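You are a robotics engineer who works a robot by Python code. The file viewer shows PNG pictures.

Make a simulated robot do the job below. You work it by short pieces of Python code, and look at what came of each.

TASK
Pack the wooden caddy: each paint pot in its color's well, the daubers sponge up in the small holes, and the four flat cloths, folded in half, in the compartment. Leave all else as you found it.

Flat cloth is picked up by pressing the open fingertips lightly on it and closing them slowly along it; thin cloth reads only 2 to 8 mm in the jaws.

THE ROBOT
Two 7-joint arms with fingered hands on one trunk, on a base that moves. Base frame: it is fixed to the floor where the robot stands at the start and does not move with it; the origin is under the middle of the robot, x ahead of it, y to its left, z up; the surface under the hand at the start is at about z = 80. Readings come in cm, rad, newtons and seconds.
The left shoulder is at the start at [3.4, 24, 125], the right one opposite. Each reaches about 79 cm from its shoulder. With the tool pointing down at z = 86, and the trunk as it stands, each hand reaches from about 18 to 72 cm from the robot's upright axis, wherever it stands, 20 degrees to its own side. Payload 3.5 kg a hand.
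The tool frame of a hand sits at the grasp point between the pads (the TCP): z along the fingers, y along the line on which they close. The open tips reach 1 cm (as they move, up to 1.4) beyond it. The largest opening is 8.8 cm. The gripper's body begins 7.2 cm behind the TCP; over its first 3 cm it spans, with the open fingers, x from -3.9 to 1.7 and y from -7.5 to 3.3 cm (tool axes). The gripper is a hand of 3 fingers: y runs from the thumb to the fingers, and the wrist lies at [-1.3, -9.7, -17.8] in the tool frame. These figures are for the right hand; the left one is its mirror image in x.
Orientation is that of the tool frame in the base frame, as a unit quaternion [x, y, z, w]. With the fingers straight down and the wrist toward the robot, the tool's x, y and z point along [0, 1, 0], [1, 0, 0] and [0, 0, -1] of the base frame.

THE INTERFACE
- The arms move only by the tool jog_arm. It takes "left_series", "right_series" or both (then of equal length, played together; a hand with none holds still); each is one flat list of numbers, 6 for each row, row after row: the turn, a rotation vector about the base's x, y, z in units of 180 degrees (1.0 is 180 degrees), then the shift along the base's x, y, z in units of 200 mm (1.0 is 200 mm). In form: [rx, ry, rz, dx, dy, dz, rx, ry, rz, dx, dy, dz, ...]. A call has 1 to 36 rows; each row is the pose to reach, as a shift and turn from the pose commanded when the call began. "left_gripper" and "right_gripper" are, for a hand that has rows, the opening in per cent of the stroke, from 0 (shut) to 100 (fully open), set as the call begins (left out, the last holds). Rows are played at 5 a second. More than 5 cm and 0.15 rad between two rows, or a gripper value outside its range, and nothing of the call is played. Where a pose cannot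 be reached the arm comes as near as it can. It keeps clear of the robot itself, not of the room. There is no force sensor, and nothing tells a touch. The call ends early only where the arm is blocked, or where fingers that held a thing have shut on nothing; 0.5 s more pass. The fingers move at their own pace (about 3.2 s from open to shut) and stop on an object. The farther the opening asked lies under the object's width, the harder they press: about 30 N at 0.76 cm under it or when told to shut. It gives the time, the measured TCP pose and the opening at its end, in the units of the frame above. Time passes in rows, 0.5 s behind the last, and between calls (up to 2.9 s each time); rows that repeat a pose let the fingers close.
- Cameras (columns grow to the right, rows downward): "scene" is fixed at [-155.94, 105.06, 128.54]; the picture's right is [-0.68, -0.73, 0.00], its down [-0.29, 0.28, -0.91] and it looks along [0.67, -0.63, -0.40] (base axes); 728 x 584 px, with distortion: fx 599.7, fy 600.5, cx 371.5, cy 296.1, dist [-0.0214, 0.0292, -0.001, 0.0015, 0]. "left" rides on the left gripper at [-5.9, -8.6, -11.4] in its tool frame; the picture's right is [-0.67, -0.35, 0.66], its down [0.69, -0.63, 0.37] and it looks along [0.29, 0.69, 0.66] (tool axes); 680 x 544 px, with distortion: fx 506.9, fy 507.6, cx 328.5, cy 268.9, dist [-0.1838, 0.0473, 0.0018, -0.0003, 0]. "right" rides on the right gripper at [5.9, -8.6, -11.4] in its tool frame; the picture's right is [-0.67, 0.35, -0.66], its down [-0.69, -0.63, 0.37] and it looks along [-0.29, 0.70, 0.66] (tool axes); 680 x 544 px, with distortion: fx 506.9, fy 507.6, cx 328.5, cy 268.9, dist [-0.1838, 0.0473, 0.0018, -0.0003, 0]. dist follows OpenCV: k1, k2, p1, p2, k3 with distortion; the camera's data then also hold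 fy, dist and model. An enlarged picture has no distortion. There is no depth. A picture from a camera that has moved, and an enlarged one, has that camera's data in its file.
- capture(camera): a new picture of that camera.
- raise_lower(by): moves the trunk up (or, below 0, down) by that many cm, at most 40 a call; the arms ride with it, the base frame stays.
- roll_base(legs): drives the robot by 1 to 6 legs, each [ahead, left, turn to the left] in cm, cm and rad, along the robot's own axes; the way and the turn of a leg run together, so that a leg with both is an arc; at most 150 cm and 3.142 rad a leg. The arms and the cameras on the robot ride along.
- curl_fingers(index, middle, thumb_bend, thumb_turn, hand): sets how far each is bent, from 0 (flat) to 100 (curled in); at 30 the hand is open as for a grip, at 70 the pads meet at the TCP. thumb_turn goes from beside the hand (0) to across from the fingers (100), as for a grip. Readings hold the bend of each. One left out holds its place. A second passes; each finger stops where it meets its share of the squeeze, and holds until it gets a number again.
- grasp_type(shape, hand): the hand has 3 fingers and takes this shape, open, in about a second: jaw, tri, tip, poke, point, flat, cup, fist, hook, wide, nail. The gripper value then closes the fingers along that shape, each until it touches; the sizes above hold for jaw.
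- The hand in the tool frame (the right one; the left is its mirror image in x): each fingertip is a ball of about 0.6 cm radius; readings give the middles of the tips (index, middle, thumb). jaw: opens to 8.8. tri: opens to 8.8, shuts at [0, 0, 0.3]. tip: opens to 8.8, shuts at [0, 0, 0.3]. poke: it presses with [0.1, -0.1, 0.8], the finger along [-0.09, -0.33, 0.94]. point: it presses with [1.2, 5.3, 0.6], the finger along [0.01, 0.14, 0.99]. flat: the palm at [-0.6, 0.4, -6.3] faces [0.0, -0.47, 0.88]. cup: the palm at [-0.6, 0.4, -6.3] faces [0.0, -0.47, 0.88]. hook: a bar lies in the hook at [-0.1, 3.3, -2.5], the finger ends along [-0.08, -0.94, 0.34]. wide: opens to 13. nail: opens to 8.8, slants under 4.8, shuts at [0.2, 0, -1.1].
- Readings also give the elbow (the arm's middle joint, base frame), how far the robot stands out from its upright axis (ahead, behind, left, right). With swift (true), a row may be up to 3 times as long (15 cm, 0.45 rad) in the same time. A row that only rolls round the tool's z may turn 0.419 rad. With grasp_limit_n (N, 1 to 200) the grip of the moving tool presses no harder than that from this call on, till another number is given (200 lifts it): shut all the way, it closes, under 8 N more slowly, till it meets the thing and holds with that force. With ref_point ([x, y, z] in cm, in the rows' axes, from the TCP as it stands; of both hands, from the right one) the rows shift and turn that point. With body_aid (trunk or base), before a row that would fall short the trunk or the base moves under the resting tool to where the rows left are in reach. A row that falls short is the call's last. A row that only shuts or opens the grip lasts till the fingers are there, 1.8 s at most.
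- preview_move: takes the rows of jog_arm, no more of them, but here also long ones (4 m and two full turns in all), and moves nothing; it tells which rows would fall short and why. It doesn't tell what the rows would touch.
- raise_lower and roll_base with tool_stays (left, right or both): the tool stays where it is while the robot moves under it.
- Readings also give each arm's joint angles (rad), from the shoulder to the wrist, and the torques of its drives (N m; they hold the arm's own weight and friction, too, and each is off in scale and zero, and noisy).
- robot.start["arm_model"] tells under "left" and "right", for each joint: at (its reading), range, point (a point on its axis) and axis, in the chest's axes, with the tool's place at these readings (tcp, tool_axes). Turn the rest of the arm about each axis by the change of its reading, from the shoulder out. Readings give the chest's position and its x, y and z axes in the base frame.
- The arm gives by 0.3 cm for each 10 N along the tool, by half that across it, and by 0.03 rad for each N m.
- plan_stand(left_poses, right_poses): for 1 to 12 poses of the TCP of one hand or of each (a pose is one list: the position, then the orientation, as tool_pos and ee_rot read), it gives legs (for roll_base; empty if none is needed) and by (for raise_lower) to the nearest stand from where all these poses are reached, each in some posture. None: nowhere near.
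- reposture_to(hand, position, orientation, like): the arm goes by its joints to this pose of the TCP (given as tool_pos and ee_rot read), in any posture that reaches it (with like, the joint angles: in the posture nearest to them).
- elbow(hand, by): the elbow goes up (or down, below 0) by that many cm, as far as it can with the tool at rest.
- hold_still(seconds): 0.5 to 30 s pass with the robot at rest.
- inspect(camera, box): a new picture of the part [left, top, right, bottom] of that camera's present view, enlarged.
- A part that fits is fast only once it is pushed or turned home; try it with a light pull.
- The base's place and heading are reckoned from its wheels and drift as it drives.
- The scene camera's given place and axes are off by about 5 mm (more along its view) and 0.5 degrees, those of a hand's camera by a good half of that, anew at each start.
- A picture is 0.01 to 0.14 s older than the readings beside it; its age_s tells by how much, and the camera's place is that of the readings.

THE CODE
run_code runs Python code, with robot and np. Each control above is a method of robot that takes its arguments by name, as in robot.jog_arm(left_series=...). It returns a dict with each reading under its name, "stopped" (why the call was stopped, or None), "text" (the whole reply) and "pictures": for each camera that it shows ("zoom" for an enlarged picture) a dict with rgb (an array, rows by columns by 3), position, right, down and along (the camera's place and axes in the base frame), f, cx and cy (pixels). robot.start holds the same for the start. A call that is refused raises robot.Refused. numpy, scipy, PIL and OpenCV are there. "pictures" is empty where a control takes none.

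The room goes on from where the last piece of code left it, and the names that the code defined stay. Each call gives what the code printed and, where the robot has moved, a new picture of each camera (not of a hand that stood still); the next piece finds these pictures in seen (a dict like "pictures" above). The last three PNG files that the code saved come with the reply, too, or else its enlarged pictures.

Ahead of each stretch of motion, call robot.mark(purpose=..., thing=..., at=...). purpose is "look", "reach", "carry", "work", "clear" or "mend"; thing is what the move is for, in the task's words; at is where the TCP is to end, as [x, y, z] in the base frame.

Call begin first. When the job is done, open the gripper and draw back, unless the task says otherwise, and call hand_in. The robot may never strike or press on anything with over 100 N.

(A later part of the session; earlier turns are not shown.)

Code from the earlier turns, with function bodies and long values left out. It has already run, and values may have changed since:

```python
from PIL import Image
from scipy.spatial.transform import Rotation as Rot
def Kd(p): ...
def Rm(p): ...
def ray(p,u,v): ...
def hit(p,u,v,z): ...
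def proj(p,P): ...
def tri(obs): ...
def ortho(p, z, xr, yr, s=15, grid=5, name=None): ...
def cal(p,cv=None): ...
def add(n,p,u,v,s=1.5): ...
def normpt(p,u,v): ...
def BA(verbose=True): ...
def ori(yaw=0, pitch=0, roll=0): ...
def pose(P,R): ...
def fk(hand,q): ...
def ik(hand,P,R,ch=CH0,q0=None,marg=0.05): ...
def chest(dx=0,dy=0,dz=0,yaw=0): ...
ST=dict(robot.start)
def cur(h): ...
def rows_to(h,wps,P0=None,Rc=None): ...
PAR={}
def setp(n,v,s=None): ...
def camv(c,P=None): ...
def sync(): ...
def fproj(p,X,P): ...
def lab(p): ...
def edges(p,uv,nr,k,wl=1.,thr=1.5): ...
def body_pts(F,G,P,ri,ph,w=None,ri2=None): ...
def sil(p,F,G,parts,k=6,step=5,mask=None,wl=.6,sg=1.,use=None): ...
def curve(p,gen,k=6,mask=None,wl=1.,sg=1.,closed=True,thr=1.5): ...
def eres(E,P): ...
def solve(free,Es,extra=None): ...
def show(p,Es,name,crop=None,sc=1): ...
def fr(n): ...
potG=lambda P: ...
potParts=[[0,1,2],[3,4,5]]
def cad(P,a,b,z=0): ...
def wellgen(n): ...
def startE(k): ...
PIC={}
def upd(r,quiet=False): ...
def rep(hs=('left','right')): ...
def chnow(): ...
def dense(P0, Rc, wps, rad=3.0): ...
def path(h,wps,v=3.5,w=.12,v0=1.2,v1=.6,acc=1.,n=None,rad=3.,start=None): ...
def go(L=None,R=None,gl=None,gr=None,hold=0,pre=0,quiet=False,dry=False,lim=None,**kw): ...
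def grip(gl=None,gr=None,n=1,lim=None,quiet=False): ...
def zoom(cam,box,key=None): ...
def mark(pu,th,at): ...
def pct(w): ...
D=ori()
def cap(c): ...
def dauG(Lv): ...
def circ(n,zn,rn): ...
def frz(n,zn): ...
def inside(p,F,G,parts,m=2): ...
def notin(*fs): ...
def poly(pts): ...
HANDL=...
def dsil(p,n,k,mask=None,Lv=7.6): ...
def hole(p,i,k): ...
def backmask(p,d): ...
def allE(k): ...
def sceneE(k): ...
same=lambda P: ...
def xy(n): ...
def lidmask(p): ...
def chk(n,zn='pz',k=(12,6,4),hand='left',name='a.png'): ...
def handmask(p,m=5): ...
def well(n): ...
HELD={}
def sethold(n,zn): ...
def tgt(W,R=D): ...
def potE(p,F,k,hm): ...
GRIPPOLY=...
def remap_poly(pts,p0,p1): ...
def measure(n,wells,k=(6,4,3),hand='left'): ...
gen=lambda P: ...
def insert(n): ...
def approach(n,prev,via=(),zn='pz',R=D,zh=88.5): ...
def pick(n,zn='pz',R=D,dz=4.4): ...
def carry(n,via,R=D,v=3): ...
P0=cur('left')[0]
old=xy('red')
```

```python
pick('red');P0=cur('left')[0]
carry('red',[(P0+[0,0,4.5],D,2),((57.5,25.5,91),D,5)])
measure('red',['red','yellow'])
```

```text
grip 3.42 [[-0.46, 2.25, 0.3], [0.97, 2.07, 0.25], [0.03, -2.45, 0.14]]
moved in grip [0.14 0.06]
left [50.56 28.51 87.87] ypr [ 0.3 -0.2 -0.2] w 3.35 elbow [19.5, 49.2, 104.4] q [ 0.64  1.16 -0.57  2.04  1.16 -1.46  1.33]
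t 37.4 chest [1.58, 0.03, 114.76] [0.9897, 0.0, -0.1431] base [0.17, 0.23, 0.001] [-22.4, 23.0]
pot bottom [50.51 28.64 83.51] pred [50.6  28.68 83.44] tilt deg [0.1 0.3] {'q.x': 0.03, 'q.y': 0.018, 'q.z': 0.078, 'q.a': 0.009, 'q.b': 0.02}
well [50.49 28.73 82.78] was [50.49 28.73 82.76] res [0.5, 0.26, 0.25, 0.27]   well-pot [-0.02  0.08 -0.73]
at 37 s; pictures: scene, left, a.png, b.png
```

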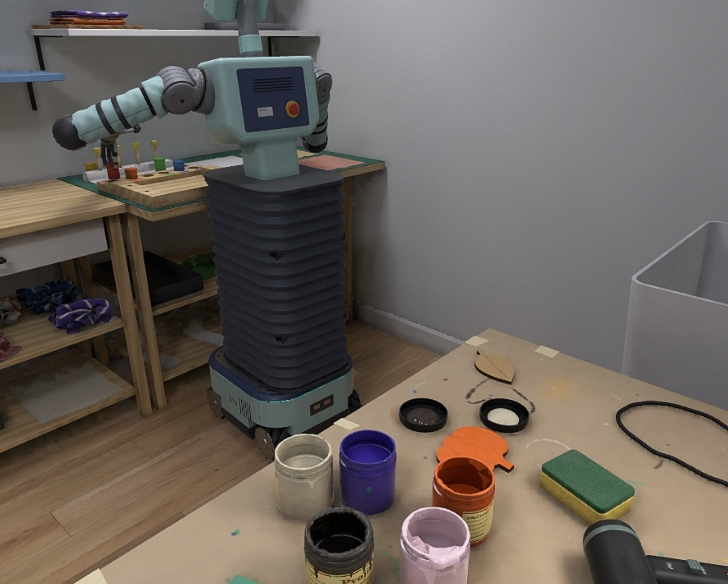

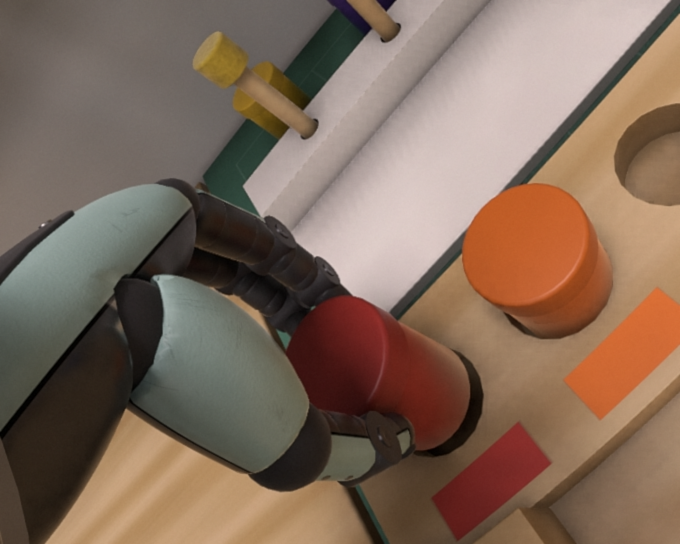

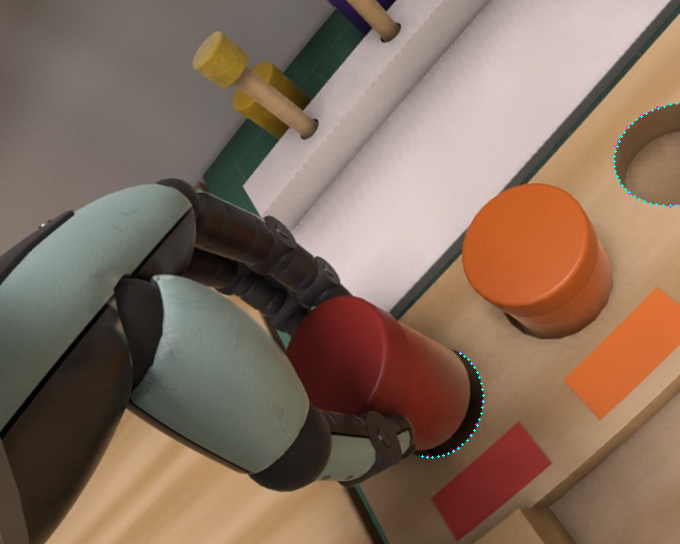

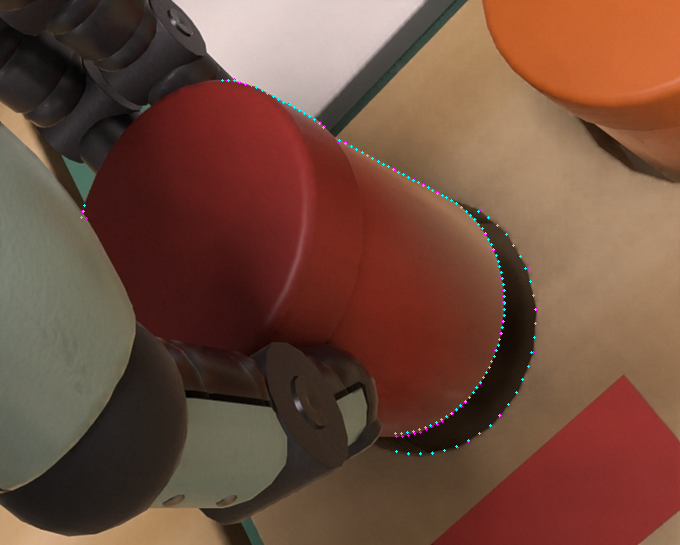

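```python
def seated(p,n,mask=None):
    W=well(n);setp('s.x',W[0],.3);setp('s.y',W[1],.3);setp('s.z',W[2]-1.75,1.)
    for k in (8,4):
        E=sil(p,fr('s'),potG,potParts,k,mask=lambda e,s:(s[:,0]>=3)&(mask(e,s) if mask else True));solve(['s.x','s.y','s.z'],[E])
    print(n,'rel. well',(np.array([PAR['s.'+a] for a in 'xyz'])-W).round(2),len(E['e']));return E
seated(PIC['left'],'orange')
B1=PIC['left']
insert('red')
```

```text
orange rel. well [-0.04 -0.13 -1.86] 53
left [50.49 28.61 85.38] ypr [ 0.3 -0.1 -0.2] w 3.34 elbow [19.0, 48.9, 103.1] q [ 0.6   1.13 -0.59  2.01  1.09 -1.41  1.31]
t 38.6 chest [1.59, 0.04, 114.76] [0.9897, 0.0, -0.1432] base [0.17, 0.23, 0.001] [-22.4, 23.0]
aim [50.54 28.59 85.42]
pot rel. well [-0.34 -0.1  -1.42]
at 39 s; pictures: scene, left
```

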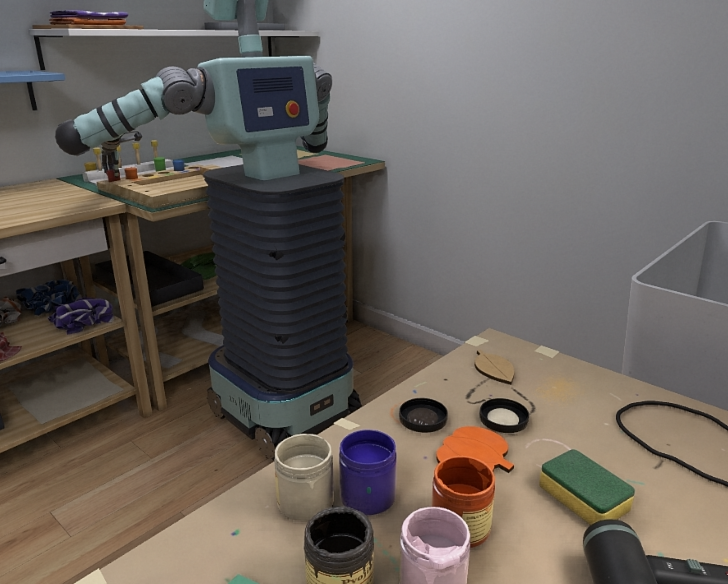

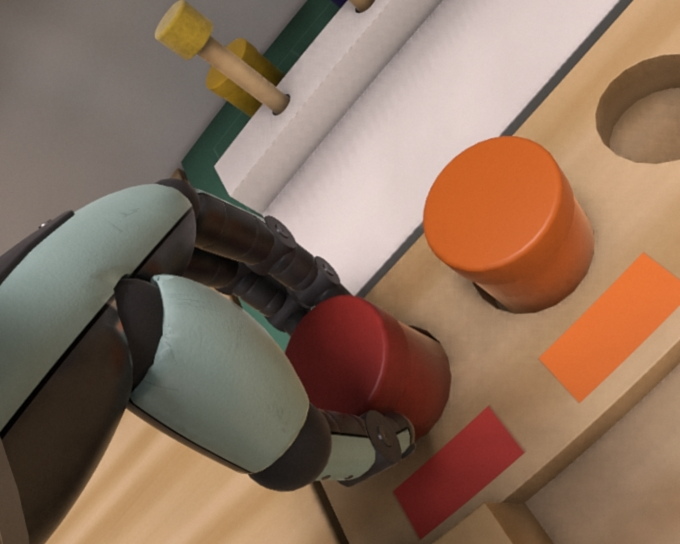

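```python
old=xy('green');p=approach('green','red')
E=sil(p,frz('green','pz'),potG,potParts,4,mask=notin(HANDL));res=np.median(abs(eres(E,PAR)));print(len(E['e']),res)
Image.open('a.png').save('c.png')
assert np.linalg.norm(xy('green')-old)<.25 and res<.6 and len(E['e'])>50
pick('green');P0=cur('left')[0]
carry('green',[(P0+[0,0,4.3],D,2),((57,10,89.6),D,3)])
measure('green',['green','yellow'])
```

```text
left [63.02  6.15 88.46] ypr [-0.2  0.2  0.1] w 6.28 elbow [34.2, 28.9, 102.7] q [ 1.18  0.45 -0.83  1.36  1.01 -1.63  1.43]
t 43.4 chest [1.64, -0.08, 114.76] [0.9896, 0.0001, -0.1436] base [0.17, 0.23, 0.001] [-22.4, 23.0]
green [62.88  6.29] -> [62.87  6.33] n 35 res 0.04
72 0.2500000000000028
grip 3.46 [[-0.51, 2.29, 0.29], [0.92, 2.16, 0.34], [-0.02, -2.43, 0.21]]
moved in grip [0.21 0.05]
left [51.81 10.05 87.94] ypr [0.4 0.  0.2] w 3.4 elbow [29.6, 36.4, 99.4] q [ 0.95  0.65 -0.82  1.94  1.1  -1.94  1.76]
t 47.6 chest [1.63, -0.05, 114.75] [0.9896, 0.0001, -0.1437] base [0.17, 0.23, 0.001] [-22.4, 23.0]
pot bottom [51.86 10.22 83.6 ] pred [51.91 10.23 83.55] tilt deg [ 0.7 -0.6] {'q.x': 0.034, 'q.y': 0.02, 'q.z': 0.081, 'q.a': 0.008, 'q.b': 0.018}
well [51.84 10.18 82.78] was [51.84 10.18 82.78] res [0.47, 0.22, 0.21, 0.43]   well-pot [-0.01 -0.04 -0.83]
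at 48 s; pictures: scene, left, c.png, a.png, b.png
```

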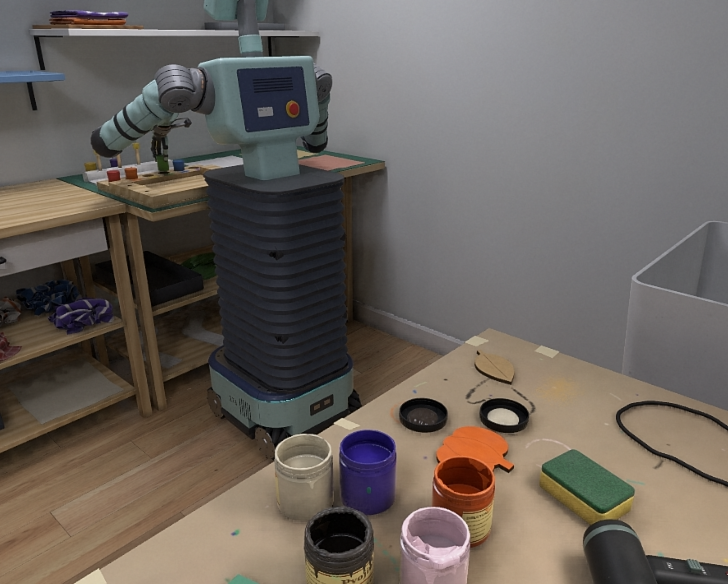

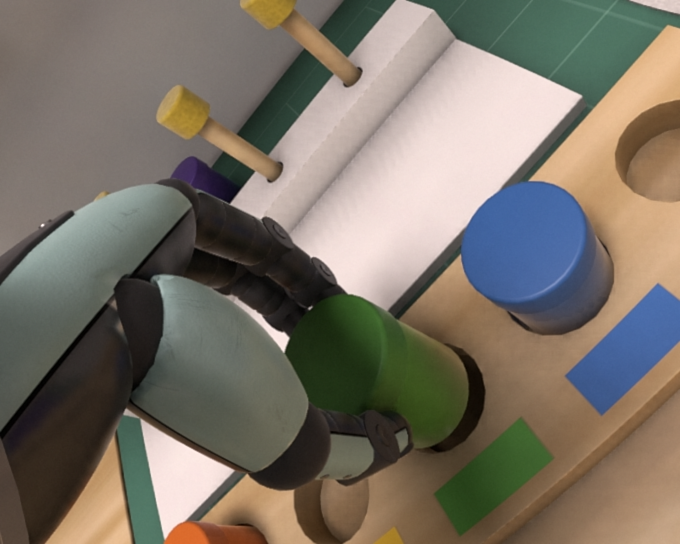

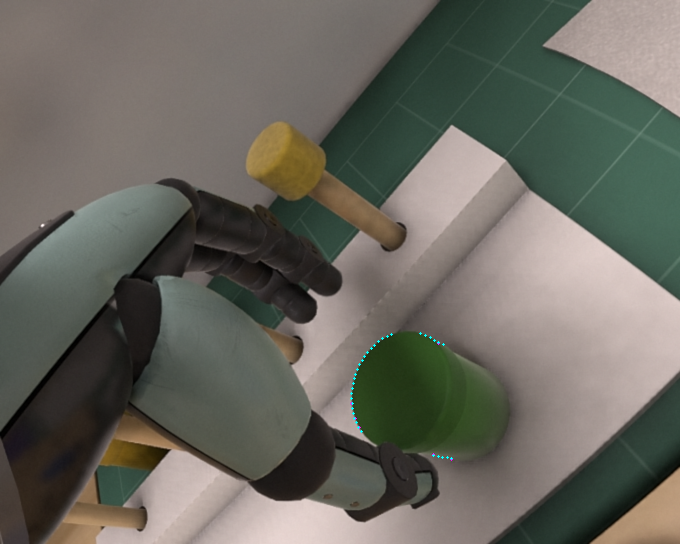

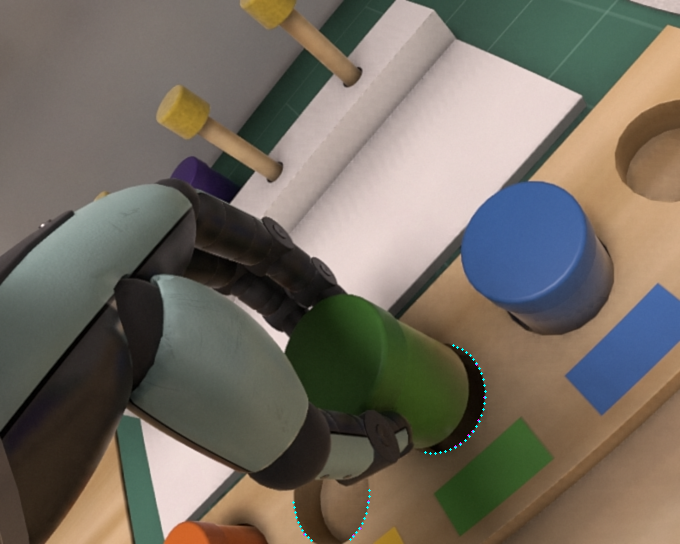

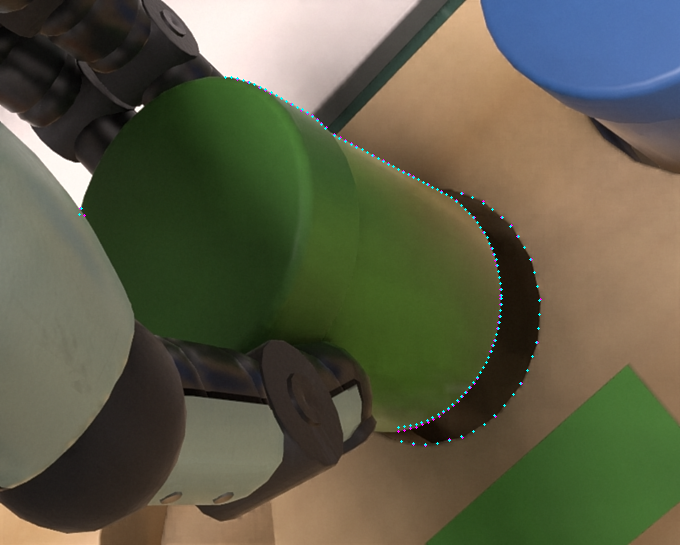

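```python
seated(PIC['left'],'blue')
insert('green')
def chestm(dz,dx=0,dy=0,yaw=0):
    # dz from the start height
    b=np.arcsin(.0488)+(-dz/10)*(np.arcsin(.1437)-np.arcsin(.0488))
    Rz=Rot.from_euler('z',yaw).as_matrix();c=np.array([-1.48+(-dz/10)*2.92,-.2,124.92+dz*1.017])
    return (Rz@c+[.17+dx,.23+dy,0],Rz@Rot.from_euler('y',b).as_matrix())
for dz in (-18,-22,-25,-28):
  for P,o in [((75.5,27.2,84.6),(0,0)),((75.5,27.2,84.6),(-20,0)),((75.5,27.2,84.6),(20,0)),((75.5,27.2,96.5),(0,0)),((76.5,17.5,84.6),(0,0)),((76.5,17.5,84.6),(20,0)),((76.5,17.5,96.5),(0,0)),((51.4,16.3,85.3),(0,0)),((52.8,-2.3,85.3),(0,0))]:
    q,e,pts=ik('left',P,ori(*o),chestm(dz),q0=ST['left_joint angles']);print(dz,P,o,round(e,2),q.round(2),pts[3].round(0))
  q,e,pts=ik('right',*cur('right'),chestm(dz),q0=ST['right_joint angles']);print('  R',round(e,2),q.round(2),pts[3].round(0))
```

```text
blue rel. well [ 0.01 -0.05 -1.87] 53
left [51.77 10.04 85.31] ypr [0.4 0.  0.2] w 3.37 elbow [28.8, 36.4, 98.2] q [ 0.91  0.64 -0.85  1.9   1.02 -1.86  1.72]
t 49.1 chest [1.61, -0.05, 114.75] [0.9897, 0.0001, -0.1435] base [0.17, 0.23, 0.001] [-22.4, 23.0]
aim [51.8  10.01 85.39]
pot rel. well [-0.24 -0.06 -1.53]
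-18 (75.5, 27.2, 84.6) (0, 0) 0.0 [ 1.36  0.66 -0.62  0.79  1.2  -1.28  0.64] [ 38.  33. 100.]
-18 (75.5, 27.2, 84.6) (-20, 0) 0.0 [ 1.39  0.62 -0.46  0.6   1.38 -1.26  0.06] [ 38.  32. 101.]
-18 (75.5, 27.2, 84.6) (20, 0) 0.0 [ 1.4   0.63 -0.72  0.8   1.06 -1.4   1.14] [ 38.  32. 100.]
-18 (75.5, 27.2, 96.5) (0, 0) 0.0 [ 1.55  0.7  -0.54  0.77  1.3  -1.55  0.69] [ 39.  33. 106.]
-18 (76.5, 17.5, 84.6) (0, 0) 0.0 [ 1.48  0.48 -0.71  0.67  1.12 -1.26  0.78] [ 39.  27. 101.]
-18 (76.5, 17.5, 84.6) (20, 0) 0.0 [ 1.53  0.41 -0.79  0.6   1.01 -1.39  1.23] [ 40.  24. 102.]
-18 (76.5, 17.5, 96.5) (0, 0) 0.0 [ 1.66  0.51 -0.63  0.66  1.22 -1.51  0.81] [ 40.  26. 107.]
-18 (51.4, 16.3, 85.3) (0, 0) 0.0 [ 0.99  0.92 -0.68  2.15  1.34 -2.    1.78] [30. 43. 95.]
-18 (52.8, -2.3, 85.3) (0, 0) 0.0 [ 1.25  0.34 -0.85  1.77  1.26 -2.28  2.03] [37. 25. 93.]
  R 0.0 [ 0.81  0.95  0.09  2.13  1.9  -2.49  1.58] [ 26. -46.  94.]
-22 (75.5, 27.2, 84.6) (0, 0) 0.0 [ 1.4   0.73 -0.57  0.93  1.24 -1.43  0.74] [38. 35. 97.]
-22 (75.5, 27.2, 84.6) (-20, 0) 0.0 [ 1.41  0.69 -0.43  0.79  1.4  -1.42  0.21] [39. 34. 97.]
-22 (75.5, 27.2, 84.6) (20, 0) 0.0 [ 1.44  0.7  -0.65  0.94  1.12 -1.57  1.21] [39. 34. 97.]
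-22 (75.5, 27.2, 96.5) (0, 0) 0.0 [ 1.62  0.74 -0.5   0.83  1.34 -1.68  0.75] [ 40.  33. 103.]
-22 (76.5, 17.5, 84.6) (0, 0) 0.0 [ 1.51  0.55 -0.66  0.85  1.16 -1.43  0.89] [40. 29. 98.]
-22 (76.5, 17.5, 84.6) (20, 0) 0.0 [ 1.56  0.5  -0.73  0.79  1.06 -1.58  1.33] [41. 27. 98.]
-22 (76.5, 17.5, 96.5) (0, 0) 0.0 [ 1.73  0.56 -0.59  0.73  1.27 -1.65  0.87] [ 41.  27. 104.]
-22 (51.4, 16.3, 85.3) (0, 0) 0.0 [ 1.14  1.01 -0.68  2.21  1.52 -2.08  1.89] [32. 43. 94.]
-22 (52.8, -2.3, 85.3) (0, 0) 0.0 [ 1.45  0.44 -0.92  1.83  1.5  -2.33  2.2 ] [40. 26. 94.]
  R 0.0 [ 0.93  1.13  0.05  2.12  2.06 -2.44  1.65] [ 27. -48.  95.]
-25 (75.5, 27.2, 84.6) (0, 0) 0.0 [ 1.44  0.77 -0.53  1.01  1.28 -1.54  0.8 ] [39. 36. 94.]
-25 (75.5, 27.2, 84.6) (-20, 0) 0.0 [ 1.45  0.74 -0.4   0.88  1.43 -1.52  0.3 ] [39. 35. 94.]
-25 (75.5, 27.2, 84.6) (20, 0) 0.0 [ 1.48  0.74 -0.61  1.02  1.17 -1.69  1.26] [40. 34. 95.]
-25 (75.5, 27.2, 96.5) (0, 0) 0.0 [ 1.69  0.76 -0.48  0.85  1.38 -1.77  0.79] [ 41.  33. 101.]
-25 (76.5, 17.5, 84.6) (0, 0) 0.0 [ 1.55  0.59 -0.63  0.93  1.2  -1.55  0.94] [41. 30. 95.]
-25 (76.5, 17.5, 84.6) (20, 0) 0.0 [ 1.6   0.54 -0.69  0.88  1.1  -1.71  1.38] [42. 28. 96.]
-25 (76.5, 17.5, 96.5) (0, 0) 0.0 [ 1.8   0.58 -0.56  0.76  1.3  -1.74  0.91] [ 42.  27. 102.]
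-25 (51.4, 16.3, 85.3) (0, 0) 0.0 [ 1.28  1.08 -0.7   2.24  1.66 -2.1   1.96] [34. 44. 95.]
-25 (52.8, -2.3, 85.3) (0, 0) 0.0 [ 1.62  0.52 -0.99  1.87  1.65 -2.3   2.29] [42. 27. 95.]
  R 0.0 [ 1.04  1.25  0.02  2.1   2.16 -2.42  1.68] [ 28. -49.  95.]
-28 (75.5, 27.2, 84.6) (0, 0) 0.0 [ 1.49  0.8  -0.49  1.06  1.32 -1.65  0.85] [40. 36. 92.]
-28 (75.5, 27.2, 84.6) (-20, 0) 0.0 [ 1.49  0.77 -0.37  0.94  1.47 -1.62  0.37] [40. 35. 92.]
-28 (75.5, 27.2, 84.6) (20, 0) 0.0 [ 1.53  0.77 -0.57  1.07  1.22 -1.8   1.3 ] [41. 35. 93.]
-28 (75.5, 27.2, 96.5) (0, 0) 0.0 [ 1.77  0.78 -0.46  0.85  1.41 -1.86  0.83] [ 41.  33. 100.]
-28 (76.5, 17.5, 84.6) (0, 0) 0.0 [ 1.6   0.63 -0.59  0.99  1.24 -1.66  0.99] [42. 30. 93.]
-28 (76.5, 17.5, 84.6) (20, 0) 0.0 [ 1.65  0.57 -0.65  0.95  1.16 -1.82  1.42] [43. 28. 94.]
-28 (76.5, 17.5, 96.5) (0, 0) 0.0 [ 1.87  0.6  -0.54  0.76  1.34 -1.83  0.94] [ 43.  27. 101.]
-28 (51.4, 16.3, 85.3) (0, 0) 0.0 [ 1.42  1.15 -0.72  2.26  1.78 -2.12  2.01] [35. 44. 95.]
-28 (52.8, -2.3, 85.3) (0, 0) 0.0 [ 1.77  0.59 -1.03  1.89  1.77 -2.28  2.34] [43. 27. 97.]
  R 0.0 [ 1.16  1.35 -0.02  2.08  2.26 -2.41  1.7 ] [ 28. -50.  96.]
at 49 s; pictures: scene, left
```

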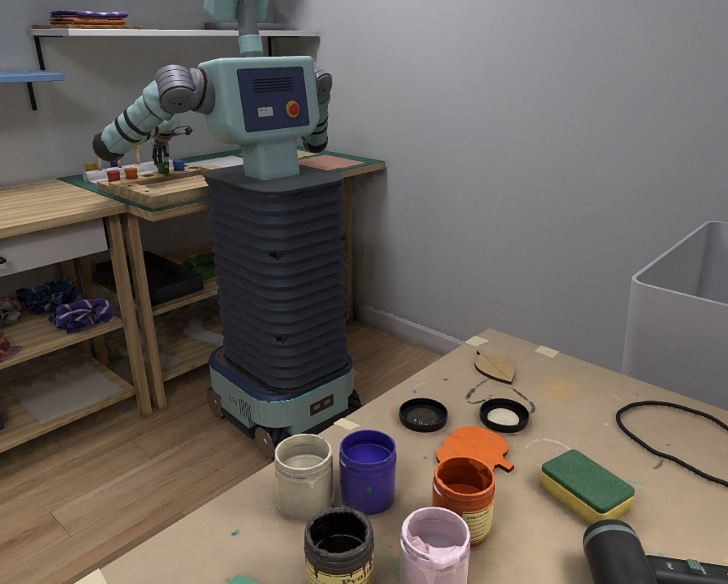

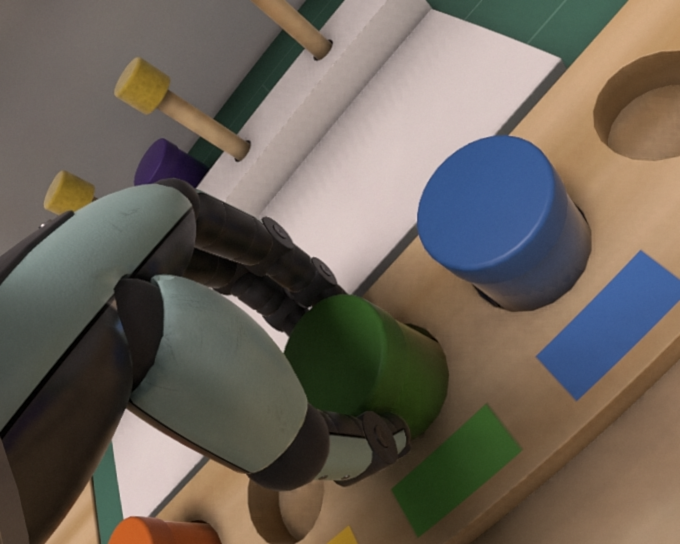

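```python
for P in [(75.5,27.2,84.6),(75.5,27.2,97.3),(76.5,17.5,84.6),(76.5,17.5,97.3)]:
    print(P,robot.preview_move(left_series=rows_to('left',[(P,D)]))['text'].split('\n')[0])
p=cal(zoom('scene',[0,0,340,130]))
```

```text
(75.5, 27.2, 84.6) left hand would fall short: row 1 (row 1: the arm is stretched; short by 1.1 cm and 0.0 rad; the last pose is in reach with the trunk moved by -10.0 cm; with body_aid the robot looks for a place from which the rows are in reach)
(75.5, 27.2, 97.3) every row is in reach
(76.5, 17.5, 84.6) left hand would fall short: row 1 (row 1: the arm is stretched; short by 2.1 cm and 0.0 rad; the last pose is in reach with the trunk moved by -15.0 cm; with body_aid the robot looks for a place from which the rows are in reach)
(76.5, 17.5, 97.3) left hand would fall short: row 1 (row 1: the arm is stretched; short by 0.5 cm and 0.0 rad; the last pose is in reach with the trunk moved by -5.0 cm; with body_aid the robot looks for a place from which the rows are in reach)
at 49 s; pictures: scene, 127_zoom.png
```

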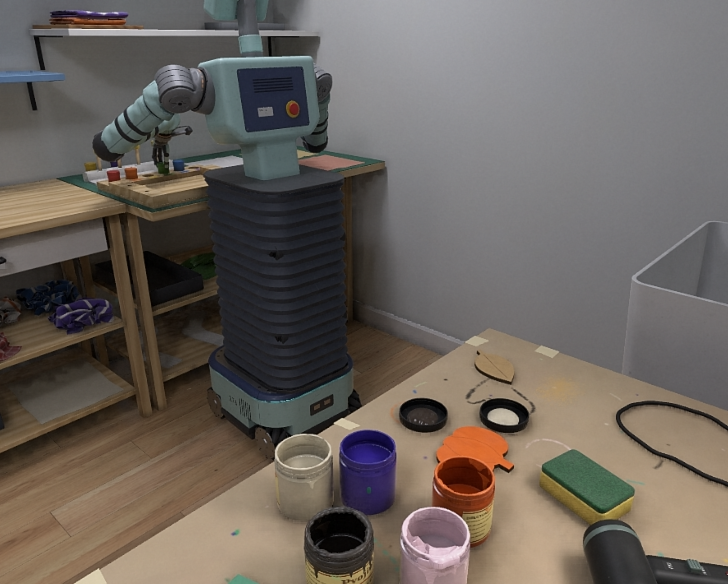

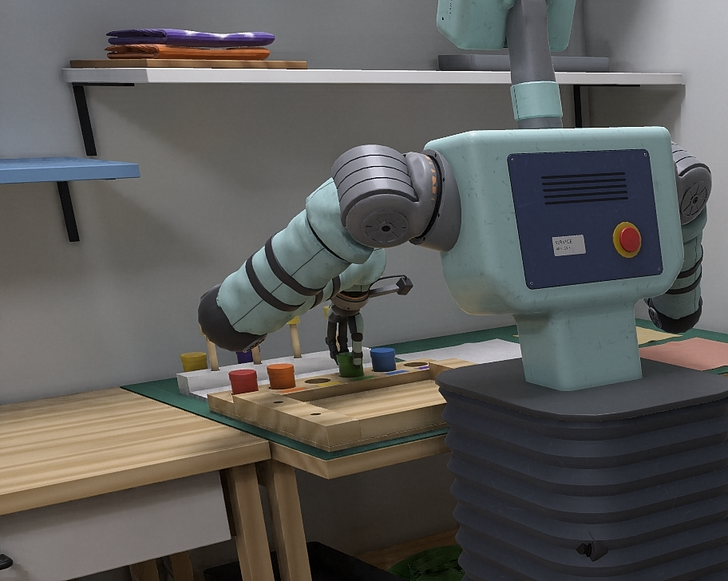

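```python
P0=cur('left')[0]
mark('clear','green paint pot',P0+[0,0,3.5])
grip(gl=pct(5.7),quiet=True)
mark('reach','yellow paint pot',[75.5,27.2,84.6])
go(L=[(P0+[0,0,5],D,2),((63,21,94.2),D,5),((73.5,26.9,94.2),D)],quiet=True)
upd(robot.raise_lower(by=-9,tool_stays='both'))
for P in [(75.5,27.2,84.6),(76.5,17.5,84.6),(76.5,17.5,97.3)]:
    print(P,robot.preview_move(left_series=rows_to('left',[(P,D)]))['text'].split('\n')[0])
chk('yellow','tz');
```

```text
left [73.46 26.84 94.31] ypr [-0.2  0.1  0.2] w 5.7 elbow [38.1, 36.9, 101.6] q [ 1.46  0.83 -0.53  1.13  1.38 -1.69  0.91]
right [ 49.99 -31.02  97.07] ypr [-0.2 -0.4  0.1] w 8.77 elbow [27.3, -46.7, 93.8] q [ 0.87  1.02  0.13  2.17  2.07 -2.58  1.7 ]
t 56.0 chest [5.51, -0.03, 104.93] [0.9628, 0.0001, -0.2704] base [0.17, 0.23, 0.001] [-13.4, 32.0]
(75.5, 27.2, 84.6) every row is in reach
(76.5, 17.5, 84.6) every row is in reach
(76.5, 17.5, 97.3) every row is in reach
yellow [75.36 27.3 ] -> [75.34 27.32] n 43 res 0.24
at 56 s; pictures: scene, left, a.png
```

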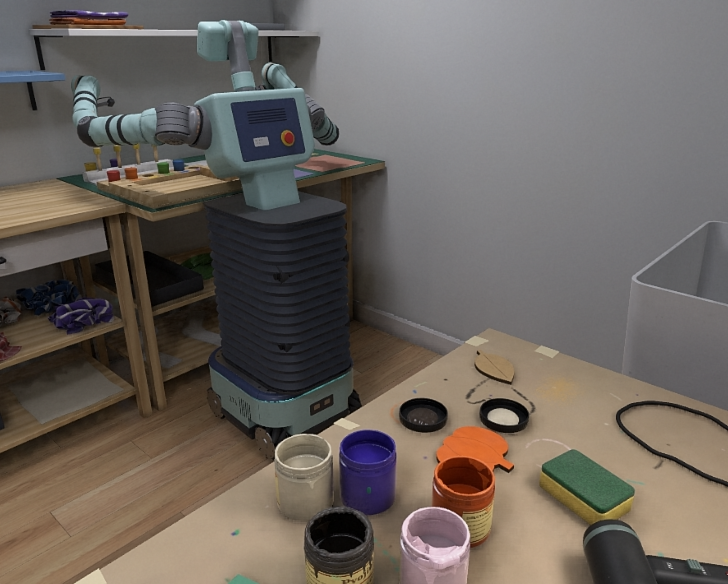

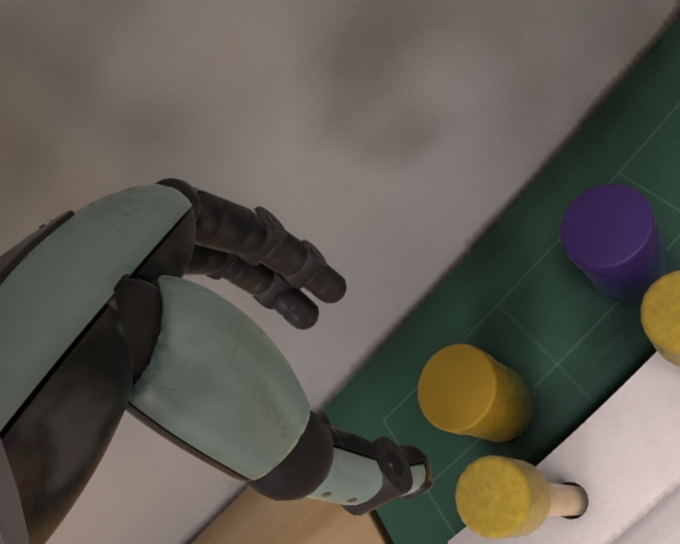

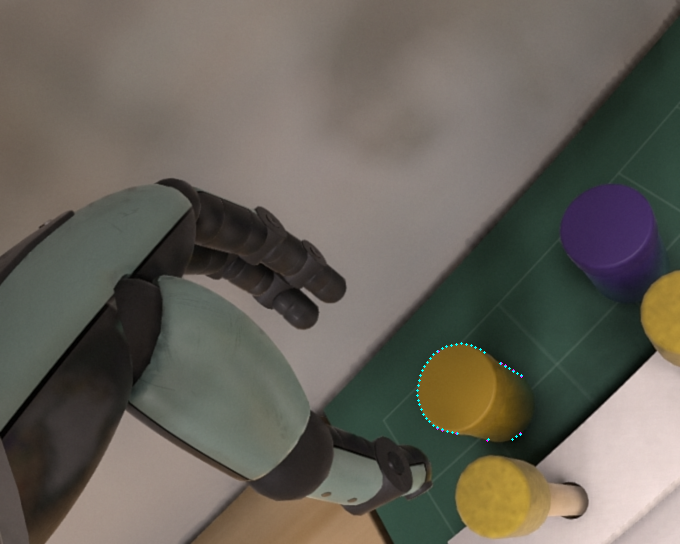

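```python
C1=PIC['left']
for k in (6,4):
    E=sil(C1,frz('purple','tz'),potG,potParts,k,mask=lambda e,s:s[:,0]>=3);solve(['purple.x','purple.y'],[E])
print(xy('purple'))
P=np.array([*xy('yellow'),87.6])+[.2,-.1,0]
go(L=[(P+[0,0,5.5],D,1),(P,D)],v=2.2,quiet=True);rep(['left'])
chk('yellow','tz');zoom('scene',[60,90,170,190]);
```

```text
[76.30820308 17.54586945]
left [75.59 27.25 87.49] ypr [-0.2 -0.   0.2] w 5.7 elbow [38.4, 35.5, 99.0] q [ 1.4   0.75 -0.56  0.99  1.25 -1.48  0.77]
t 57.4 chest [5.53, -0.03, 104.94] [0.9627, 0.0001, -0.2706] base [0.17, 0.23, 0.001] [-13.4, 32.0]
yellow [75.34 27.32] -> [75.37 27.31] n 61 res 0.24
at 57 s; pictures: scene, left, a.png
```

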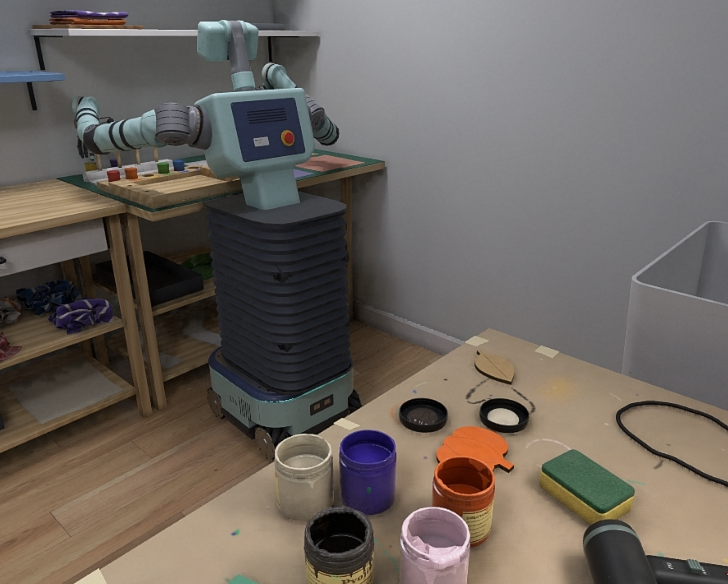

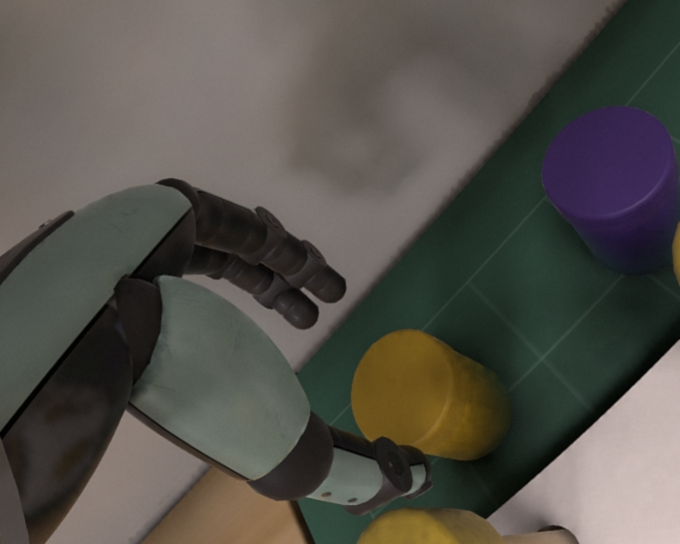

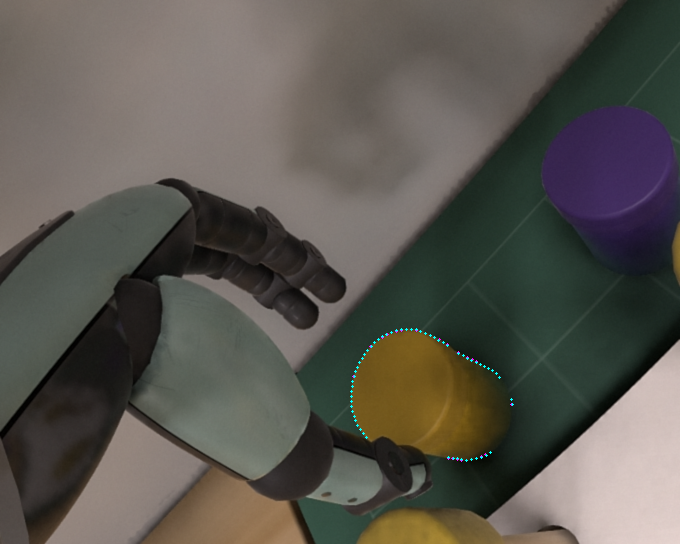

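```python
p=cal(PIC['left']);Pt,Rt=cur('left');o=Rt.inv().apply(p['position']-Pt)
for u,v in [(420,495),(355,514),(285,499),(250,481),(190,450),(130,410),(100,470),(50,535)]:
    d=Rt.inv().apply(ray(p,u,v));print((u,v),[(o+d*(x-o[0])/d[0])[1:].round(1) for x in (-1,0,1)])
```

```text
(420, 495) [array([-5.1, -1.8]), array([-4.4,  0.1]), array([-3.7,  2.1])]
(355, 514) [array([-5.6, -4.4]), array([-5. , -2.9]), array([-4.4, -1.4])]
(285, 499) [array([-5.4, -5.9]), array([-4.8, -4.8]), array([-4.1, -3.6])]
(250, 481) [array([-5.2, -6.6]), array([-4.5, -5.5]), array([-3.8, -4.5])]
(190, 450) [array([-4.8, -7.5]), array([-4. , -6.7]), array([-3.3, -5.9])]
(130, 410) [array([-4.3, -8.4]), array([-3.5, -7.7]), array([-2.6, -7.1])]
(100, 470) [array([-5.3, -8.9]), array([-4.7, -8.3]), array([-4. , -7.8])]
(50, 535) [array([-6.2, -9.5]), array([-5.7, -9.1]), array([-5.2, -8.7])]
at 57 s; pictures: none, as the robot has not moved
```

```python
pick('yellow','tz',dz=4.55);P0=cur('left')[0]
carry('yellow',[(P0+[0,0,13.2],D,1.5),((63,22.5,97.6),D,4),((52.5,16.8,92.5),D,2)])
measure('yellow',['yellow','purple'])
```

```text
grip 3.36 [[-0.64, 2.46, 0.3], [0.89, 2.39, 0.33], [0.12, -2.39, 0.31]]
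moved in grip [ 0.24 -0.04]
left [51.29 16.29 87.96] ypr [ 0.4 -0.1  0.2] w 3.32 elbow [32.6, 43.8, 98.3] q [ 1.2   1.05 -0.72  2.24  1.56 -2.07  1.94]
t 63.8 chest [5.44, -0.03, 104.99] [0.9631, 0.0001, -0.2693] base [0.17, 0.23, 0.001] [-13.4, 32.0]
pot bottom [51.43 16.25 83.42] pred [51.41 16.47 83.39] tilt deg [-1.4 -2.4] {'q.x': 0.027, 'q.y': 0.017, 'q.z': 0.074, 'q.a': 0.009, 'q.b': 0.018}
well [51.4  16.37 82.75] was [51.4  16.36 82.78] res [0.51, 0.26, 0.29]   well-pot [-0.03  0.13 -0.66]
at 64 s; pictures: scene, left, a.png, b.png
```

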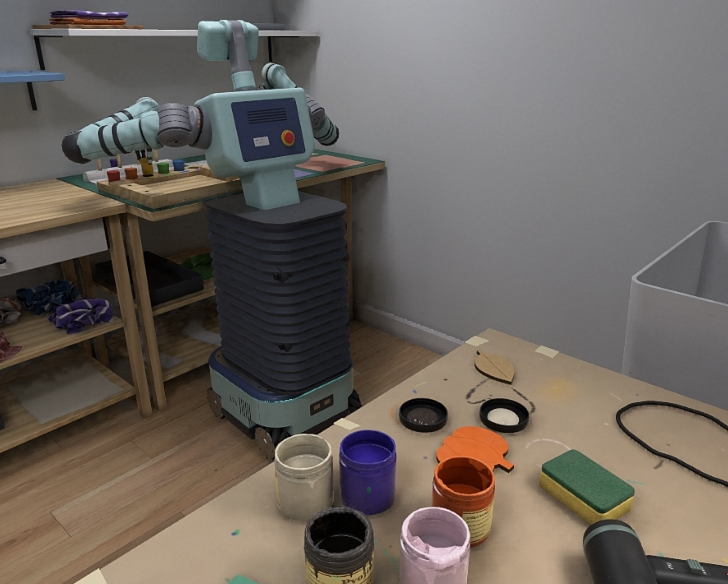

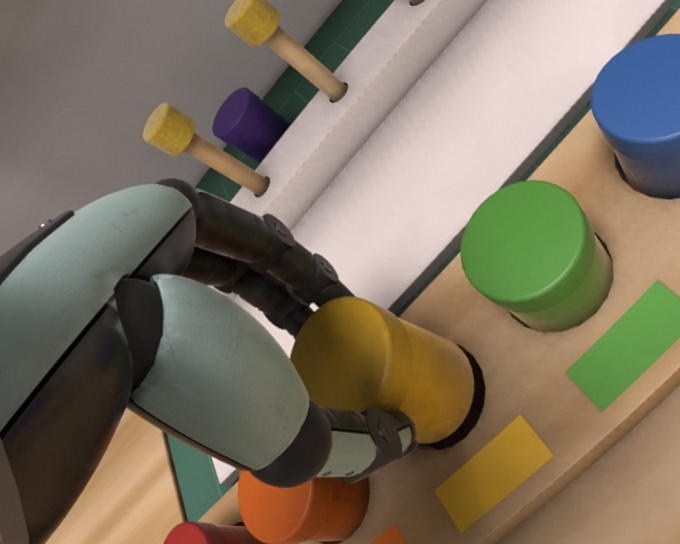

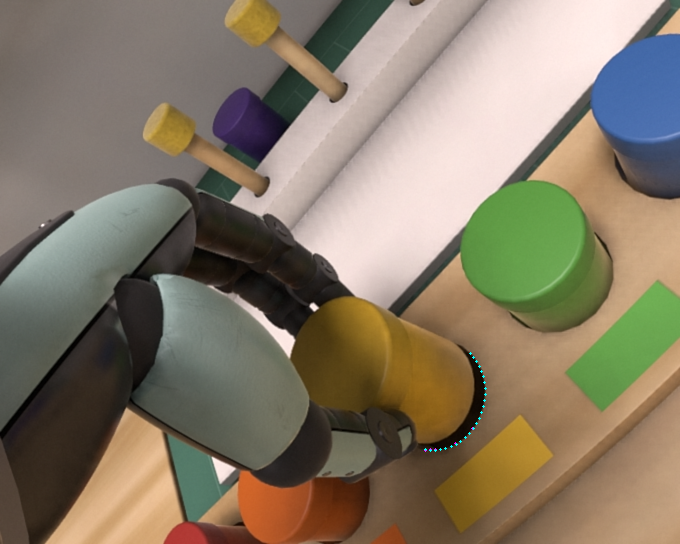

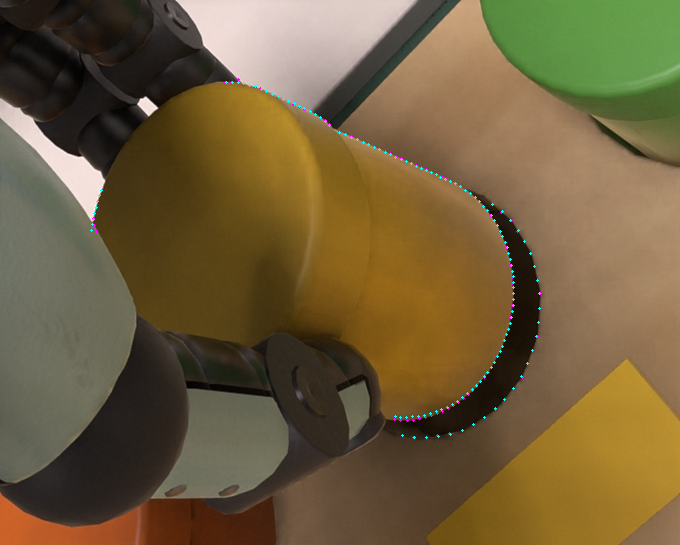

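```python
seated(PIC['left'],'green')
def insert(n,g=.8):
    Pt,Rt=cur('left');W=well(n);ax=(Rt*HELD['R']).apply([0,0,1]);Rn=Rot.from_rotvec(np.cross(ax,[0,0,1])*g)*Rt
    P1=tgt(W+[0,0,.3],Rn);P2=tgt(W-[0,0,1.75],Rn)
    mark('carry',n+' paint pot',P2)
    pa=path('left',[(P1,Rn)],v=.4,w=.03,v0=.3,v1=.3,n=2);pa+=path('left',[(P2,Rn)],v=.7,v0=.3,v1=.4,start=(P1,Rn))
    upd(robot.jog_arm(left_series=rows_to('left',pa)),True);rep(['left']);print('aim',P2.round(2))
insert('yellow')
```

```text
green rel. well [-0.03 -0.   -1.85] 52
left [51.45 16.3  85.51] ypr [ 0.3 -1.9  1.2] w 3.32 elbow [32.6, 43.3, 96.6] q [ 1.16  1.01 -0.74  2.21  1.52 -2.07  1.91]
t 65.4 chest [5.52, -0.03, 104.83] [0.9624, 0.0001, -0.2716] base [0.17, 0.23, 0.001] [-13.4, 32.0]
aim [51.42 16.33 85.55]
at 65 s; pictures: scene, left
```

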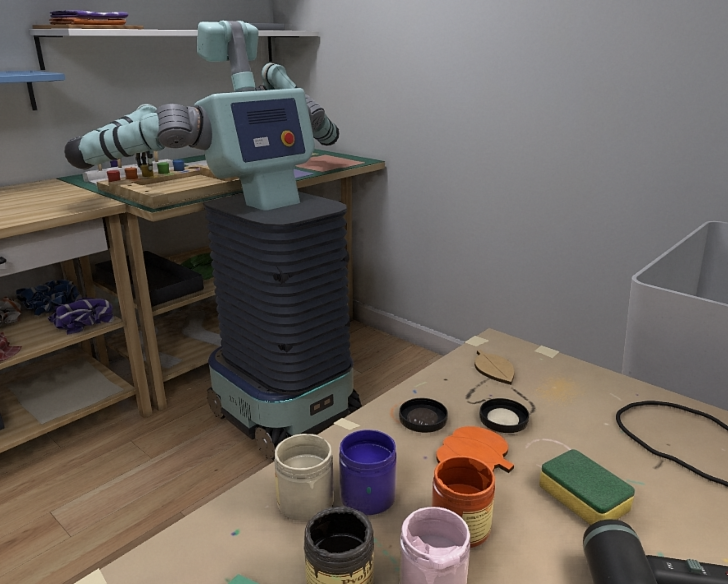

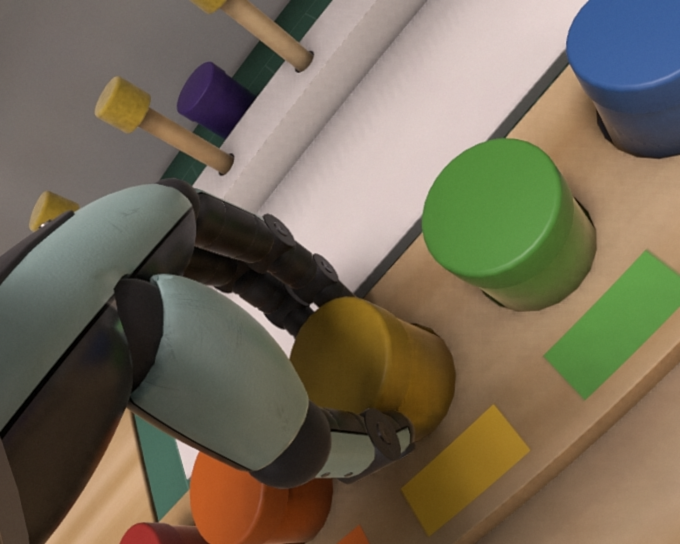

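```python
P0=cur('left')[0]
mark('clear','yellow paint pot',P0+[0,0,3.5])
grip(gl=pct(5.7),quiet=True)
P=np.array([*xy('purple'),87.6])+[.2,-.1,0]
mark('reach','purple paint pot',P-[0,0,3.2])
go(L=[(P0+[0,0,5],D,2),((62,17,94.2),D,4),(P+[0,0,6.6],D,1.5),(P,D)],quiet=True);rep(['left'])
chk('purple','tz');
```

```text
left [76.57 17.44 87.62] ypr [-0.2 -0.1  0.1] w 5.8 elbow [40.4, 29.6, 100.1] q [ 1.52  0.58 -0.66  0.9   1.18 -1.48  0.92]
t 70.2 chest [5.49, -0.08, 105.03] [0.9631, 0.0002, -0.2693] base [0.17, 0.23, 0.001] [-13.4, 32.0]
purple [76.31 17.55] -> [76.34 17.59] n 48 res 0.24
at 70 s; pictures: scene, left, a.png
```

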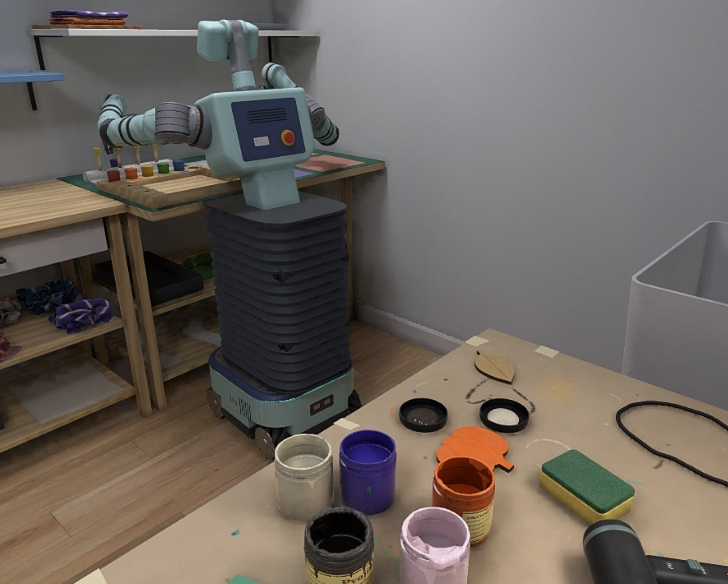

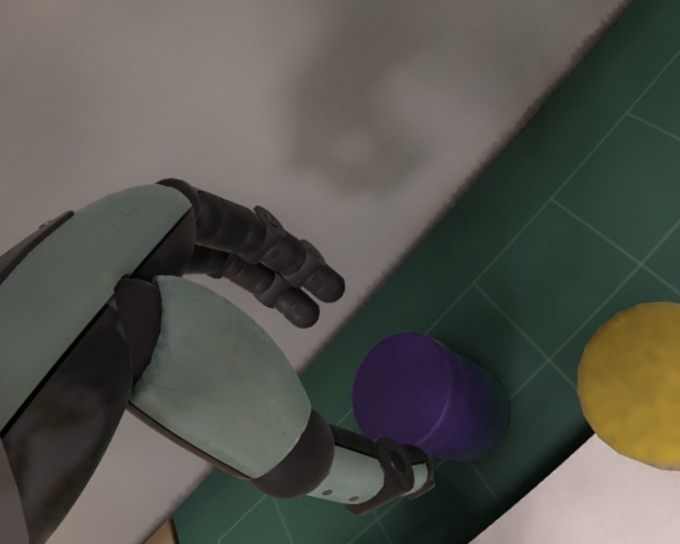

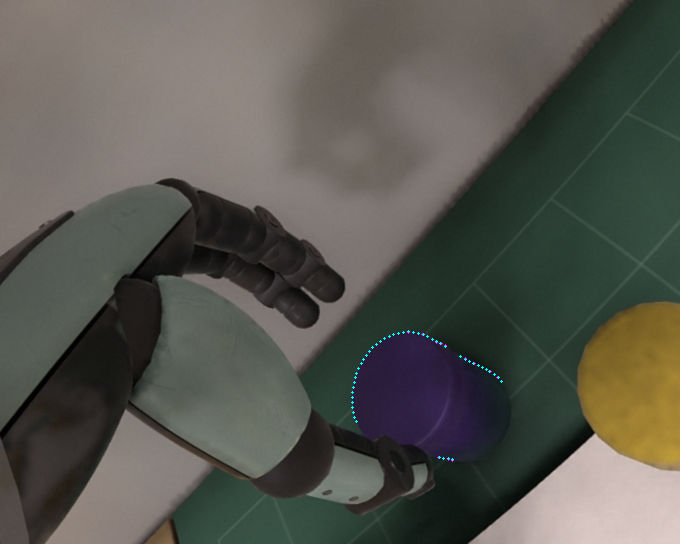

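```python
pick('purple','tz',dz=4.45);P0=cur('left')[0]
carry('purple',[(P0+[0,0,13.2],D,1.5),((64,9,97.4),D,4),((54,-1.6,92.5),D,2)])
measure('purple',['purple'])
```

```text
grip 3.34 [[-0.53, 2.21, 0.29], [0.86, 2.13, 0.3], [0.0, -2.4, 0.16]]
moved in grip [0.07 0.13]
left [52.79 -2.36 87.83] ypr [ 0.3 -0.2  0.1] w 3.18 elbow [40.7, 26.7, 98.6] q [ 1.53  0.5  -0.99  1.86  1.55 -2.28  2.26]
t 77.3 chest [5.51, -0.12, 104.89] [0.9626, 0.0003, -0.2709] base [0.17, 0.23, 0.001] [-13.4, 32.0]
pot bottom [52.69 -2.16 83.51] pred [52.79 -2.18 83.44] tilt deg [1.8 0.2] {'q.x': 0.029, 'q.y': 0.019, 'q.z': 0.075, 'q.a': 0.007, 'q.b': 0.017}
well [52.71 -2.24 82.9 ] was [52.75 -2.17 82.75] res [0.31, 0.24, 0.5]   well-pot [ 0.03 -0.08 -0.61]
at 77 s; pictures: scene, left, a.png, b.png
```

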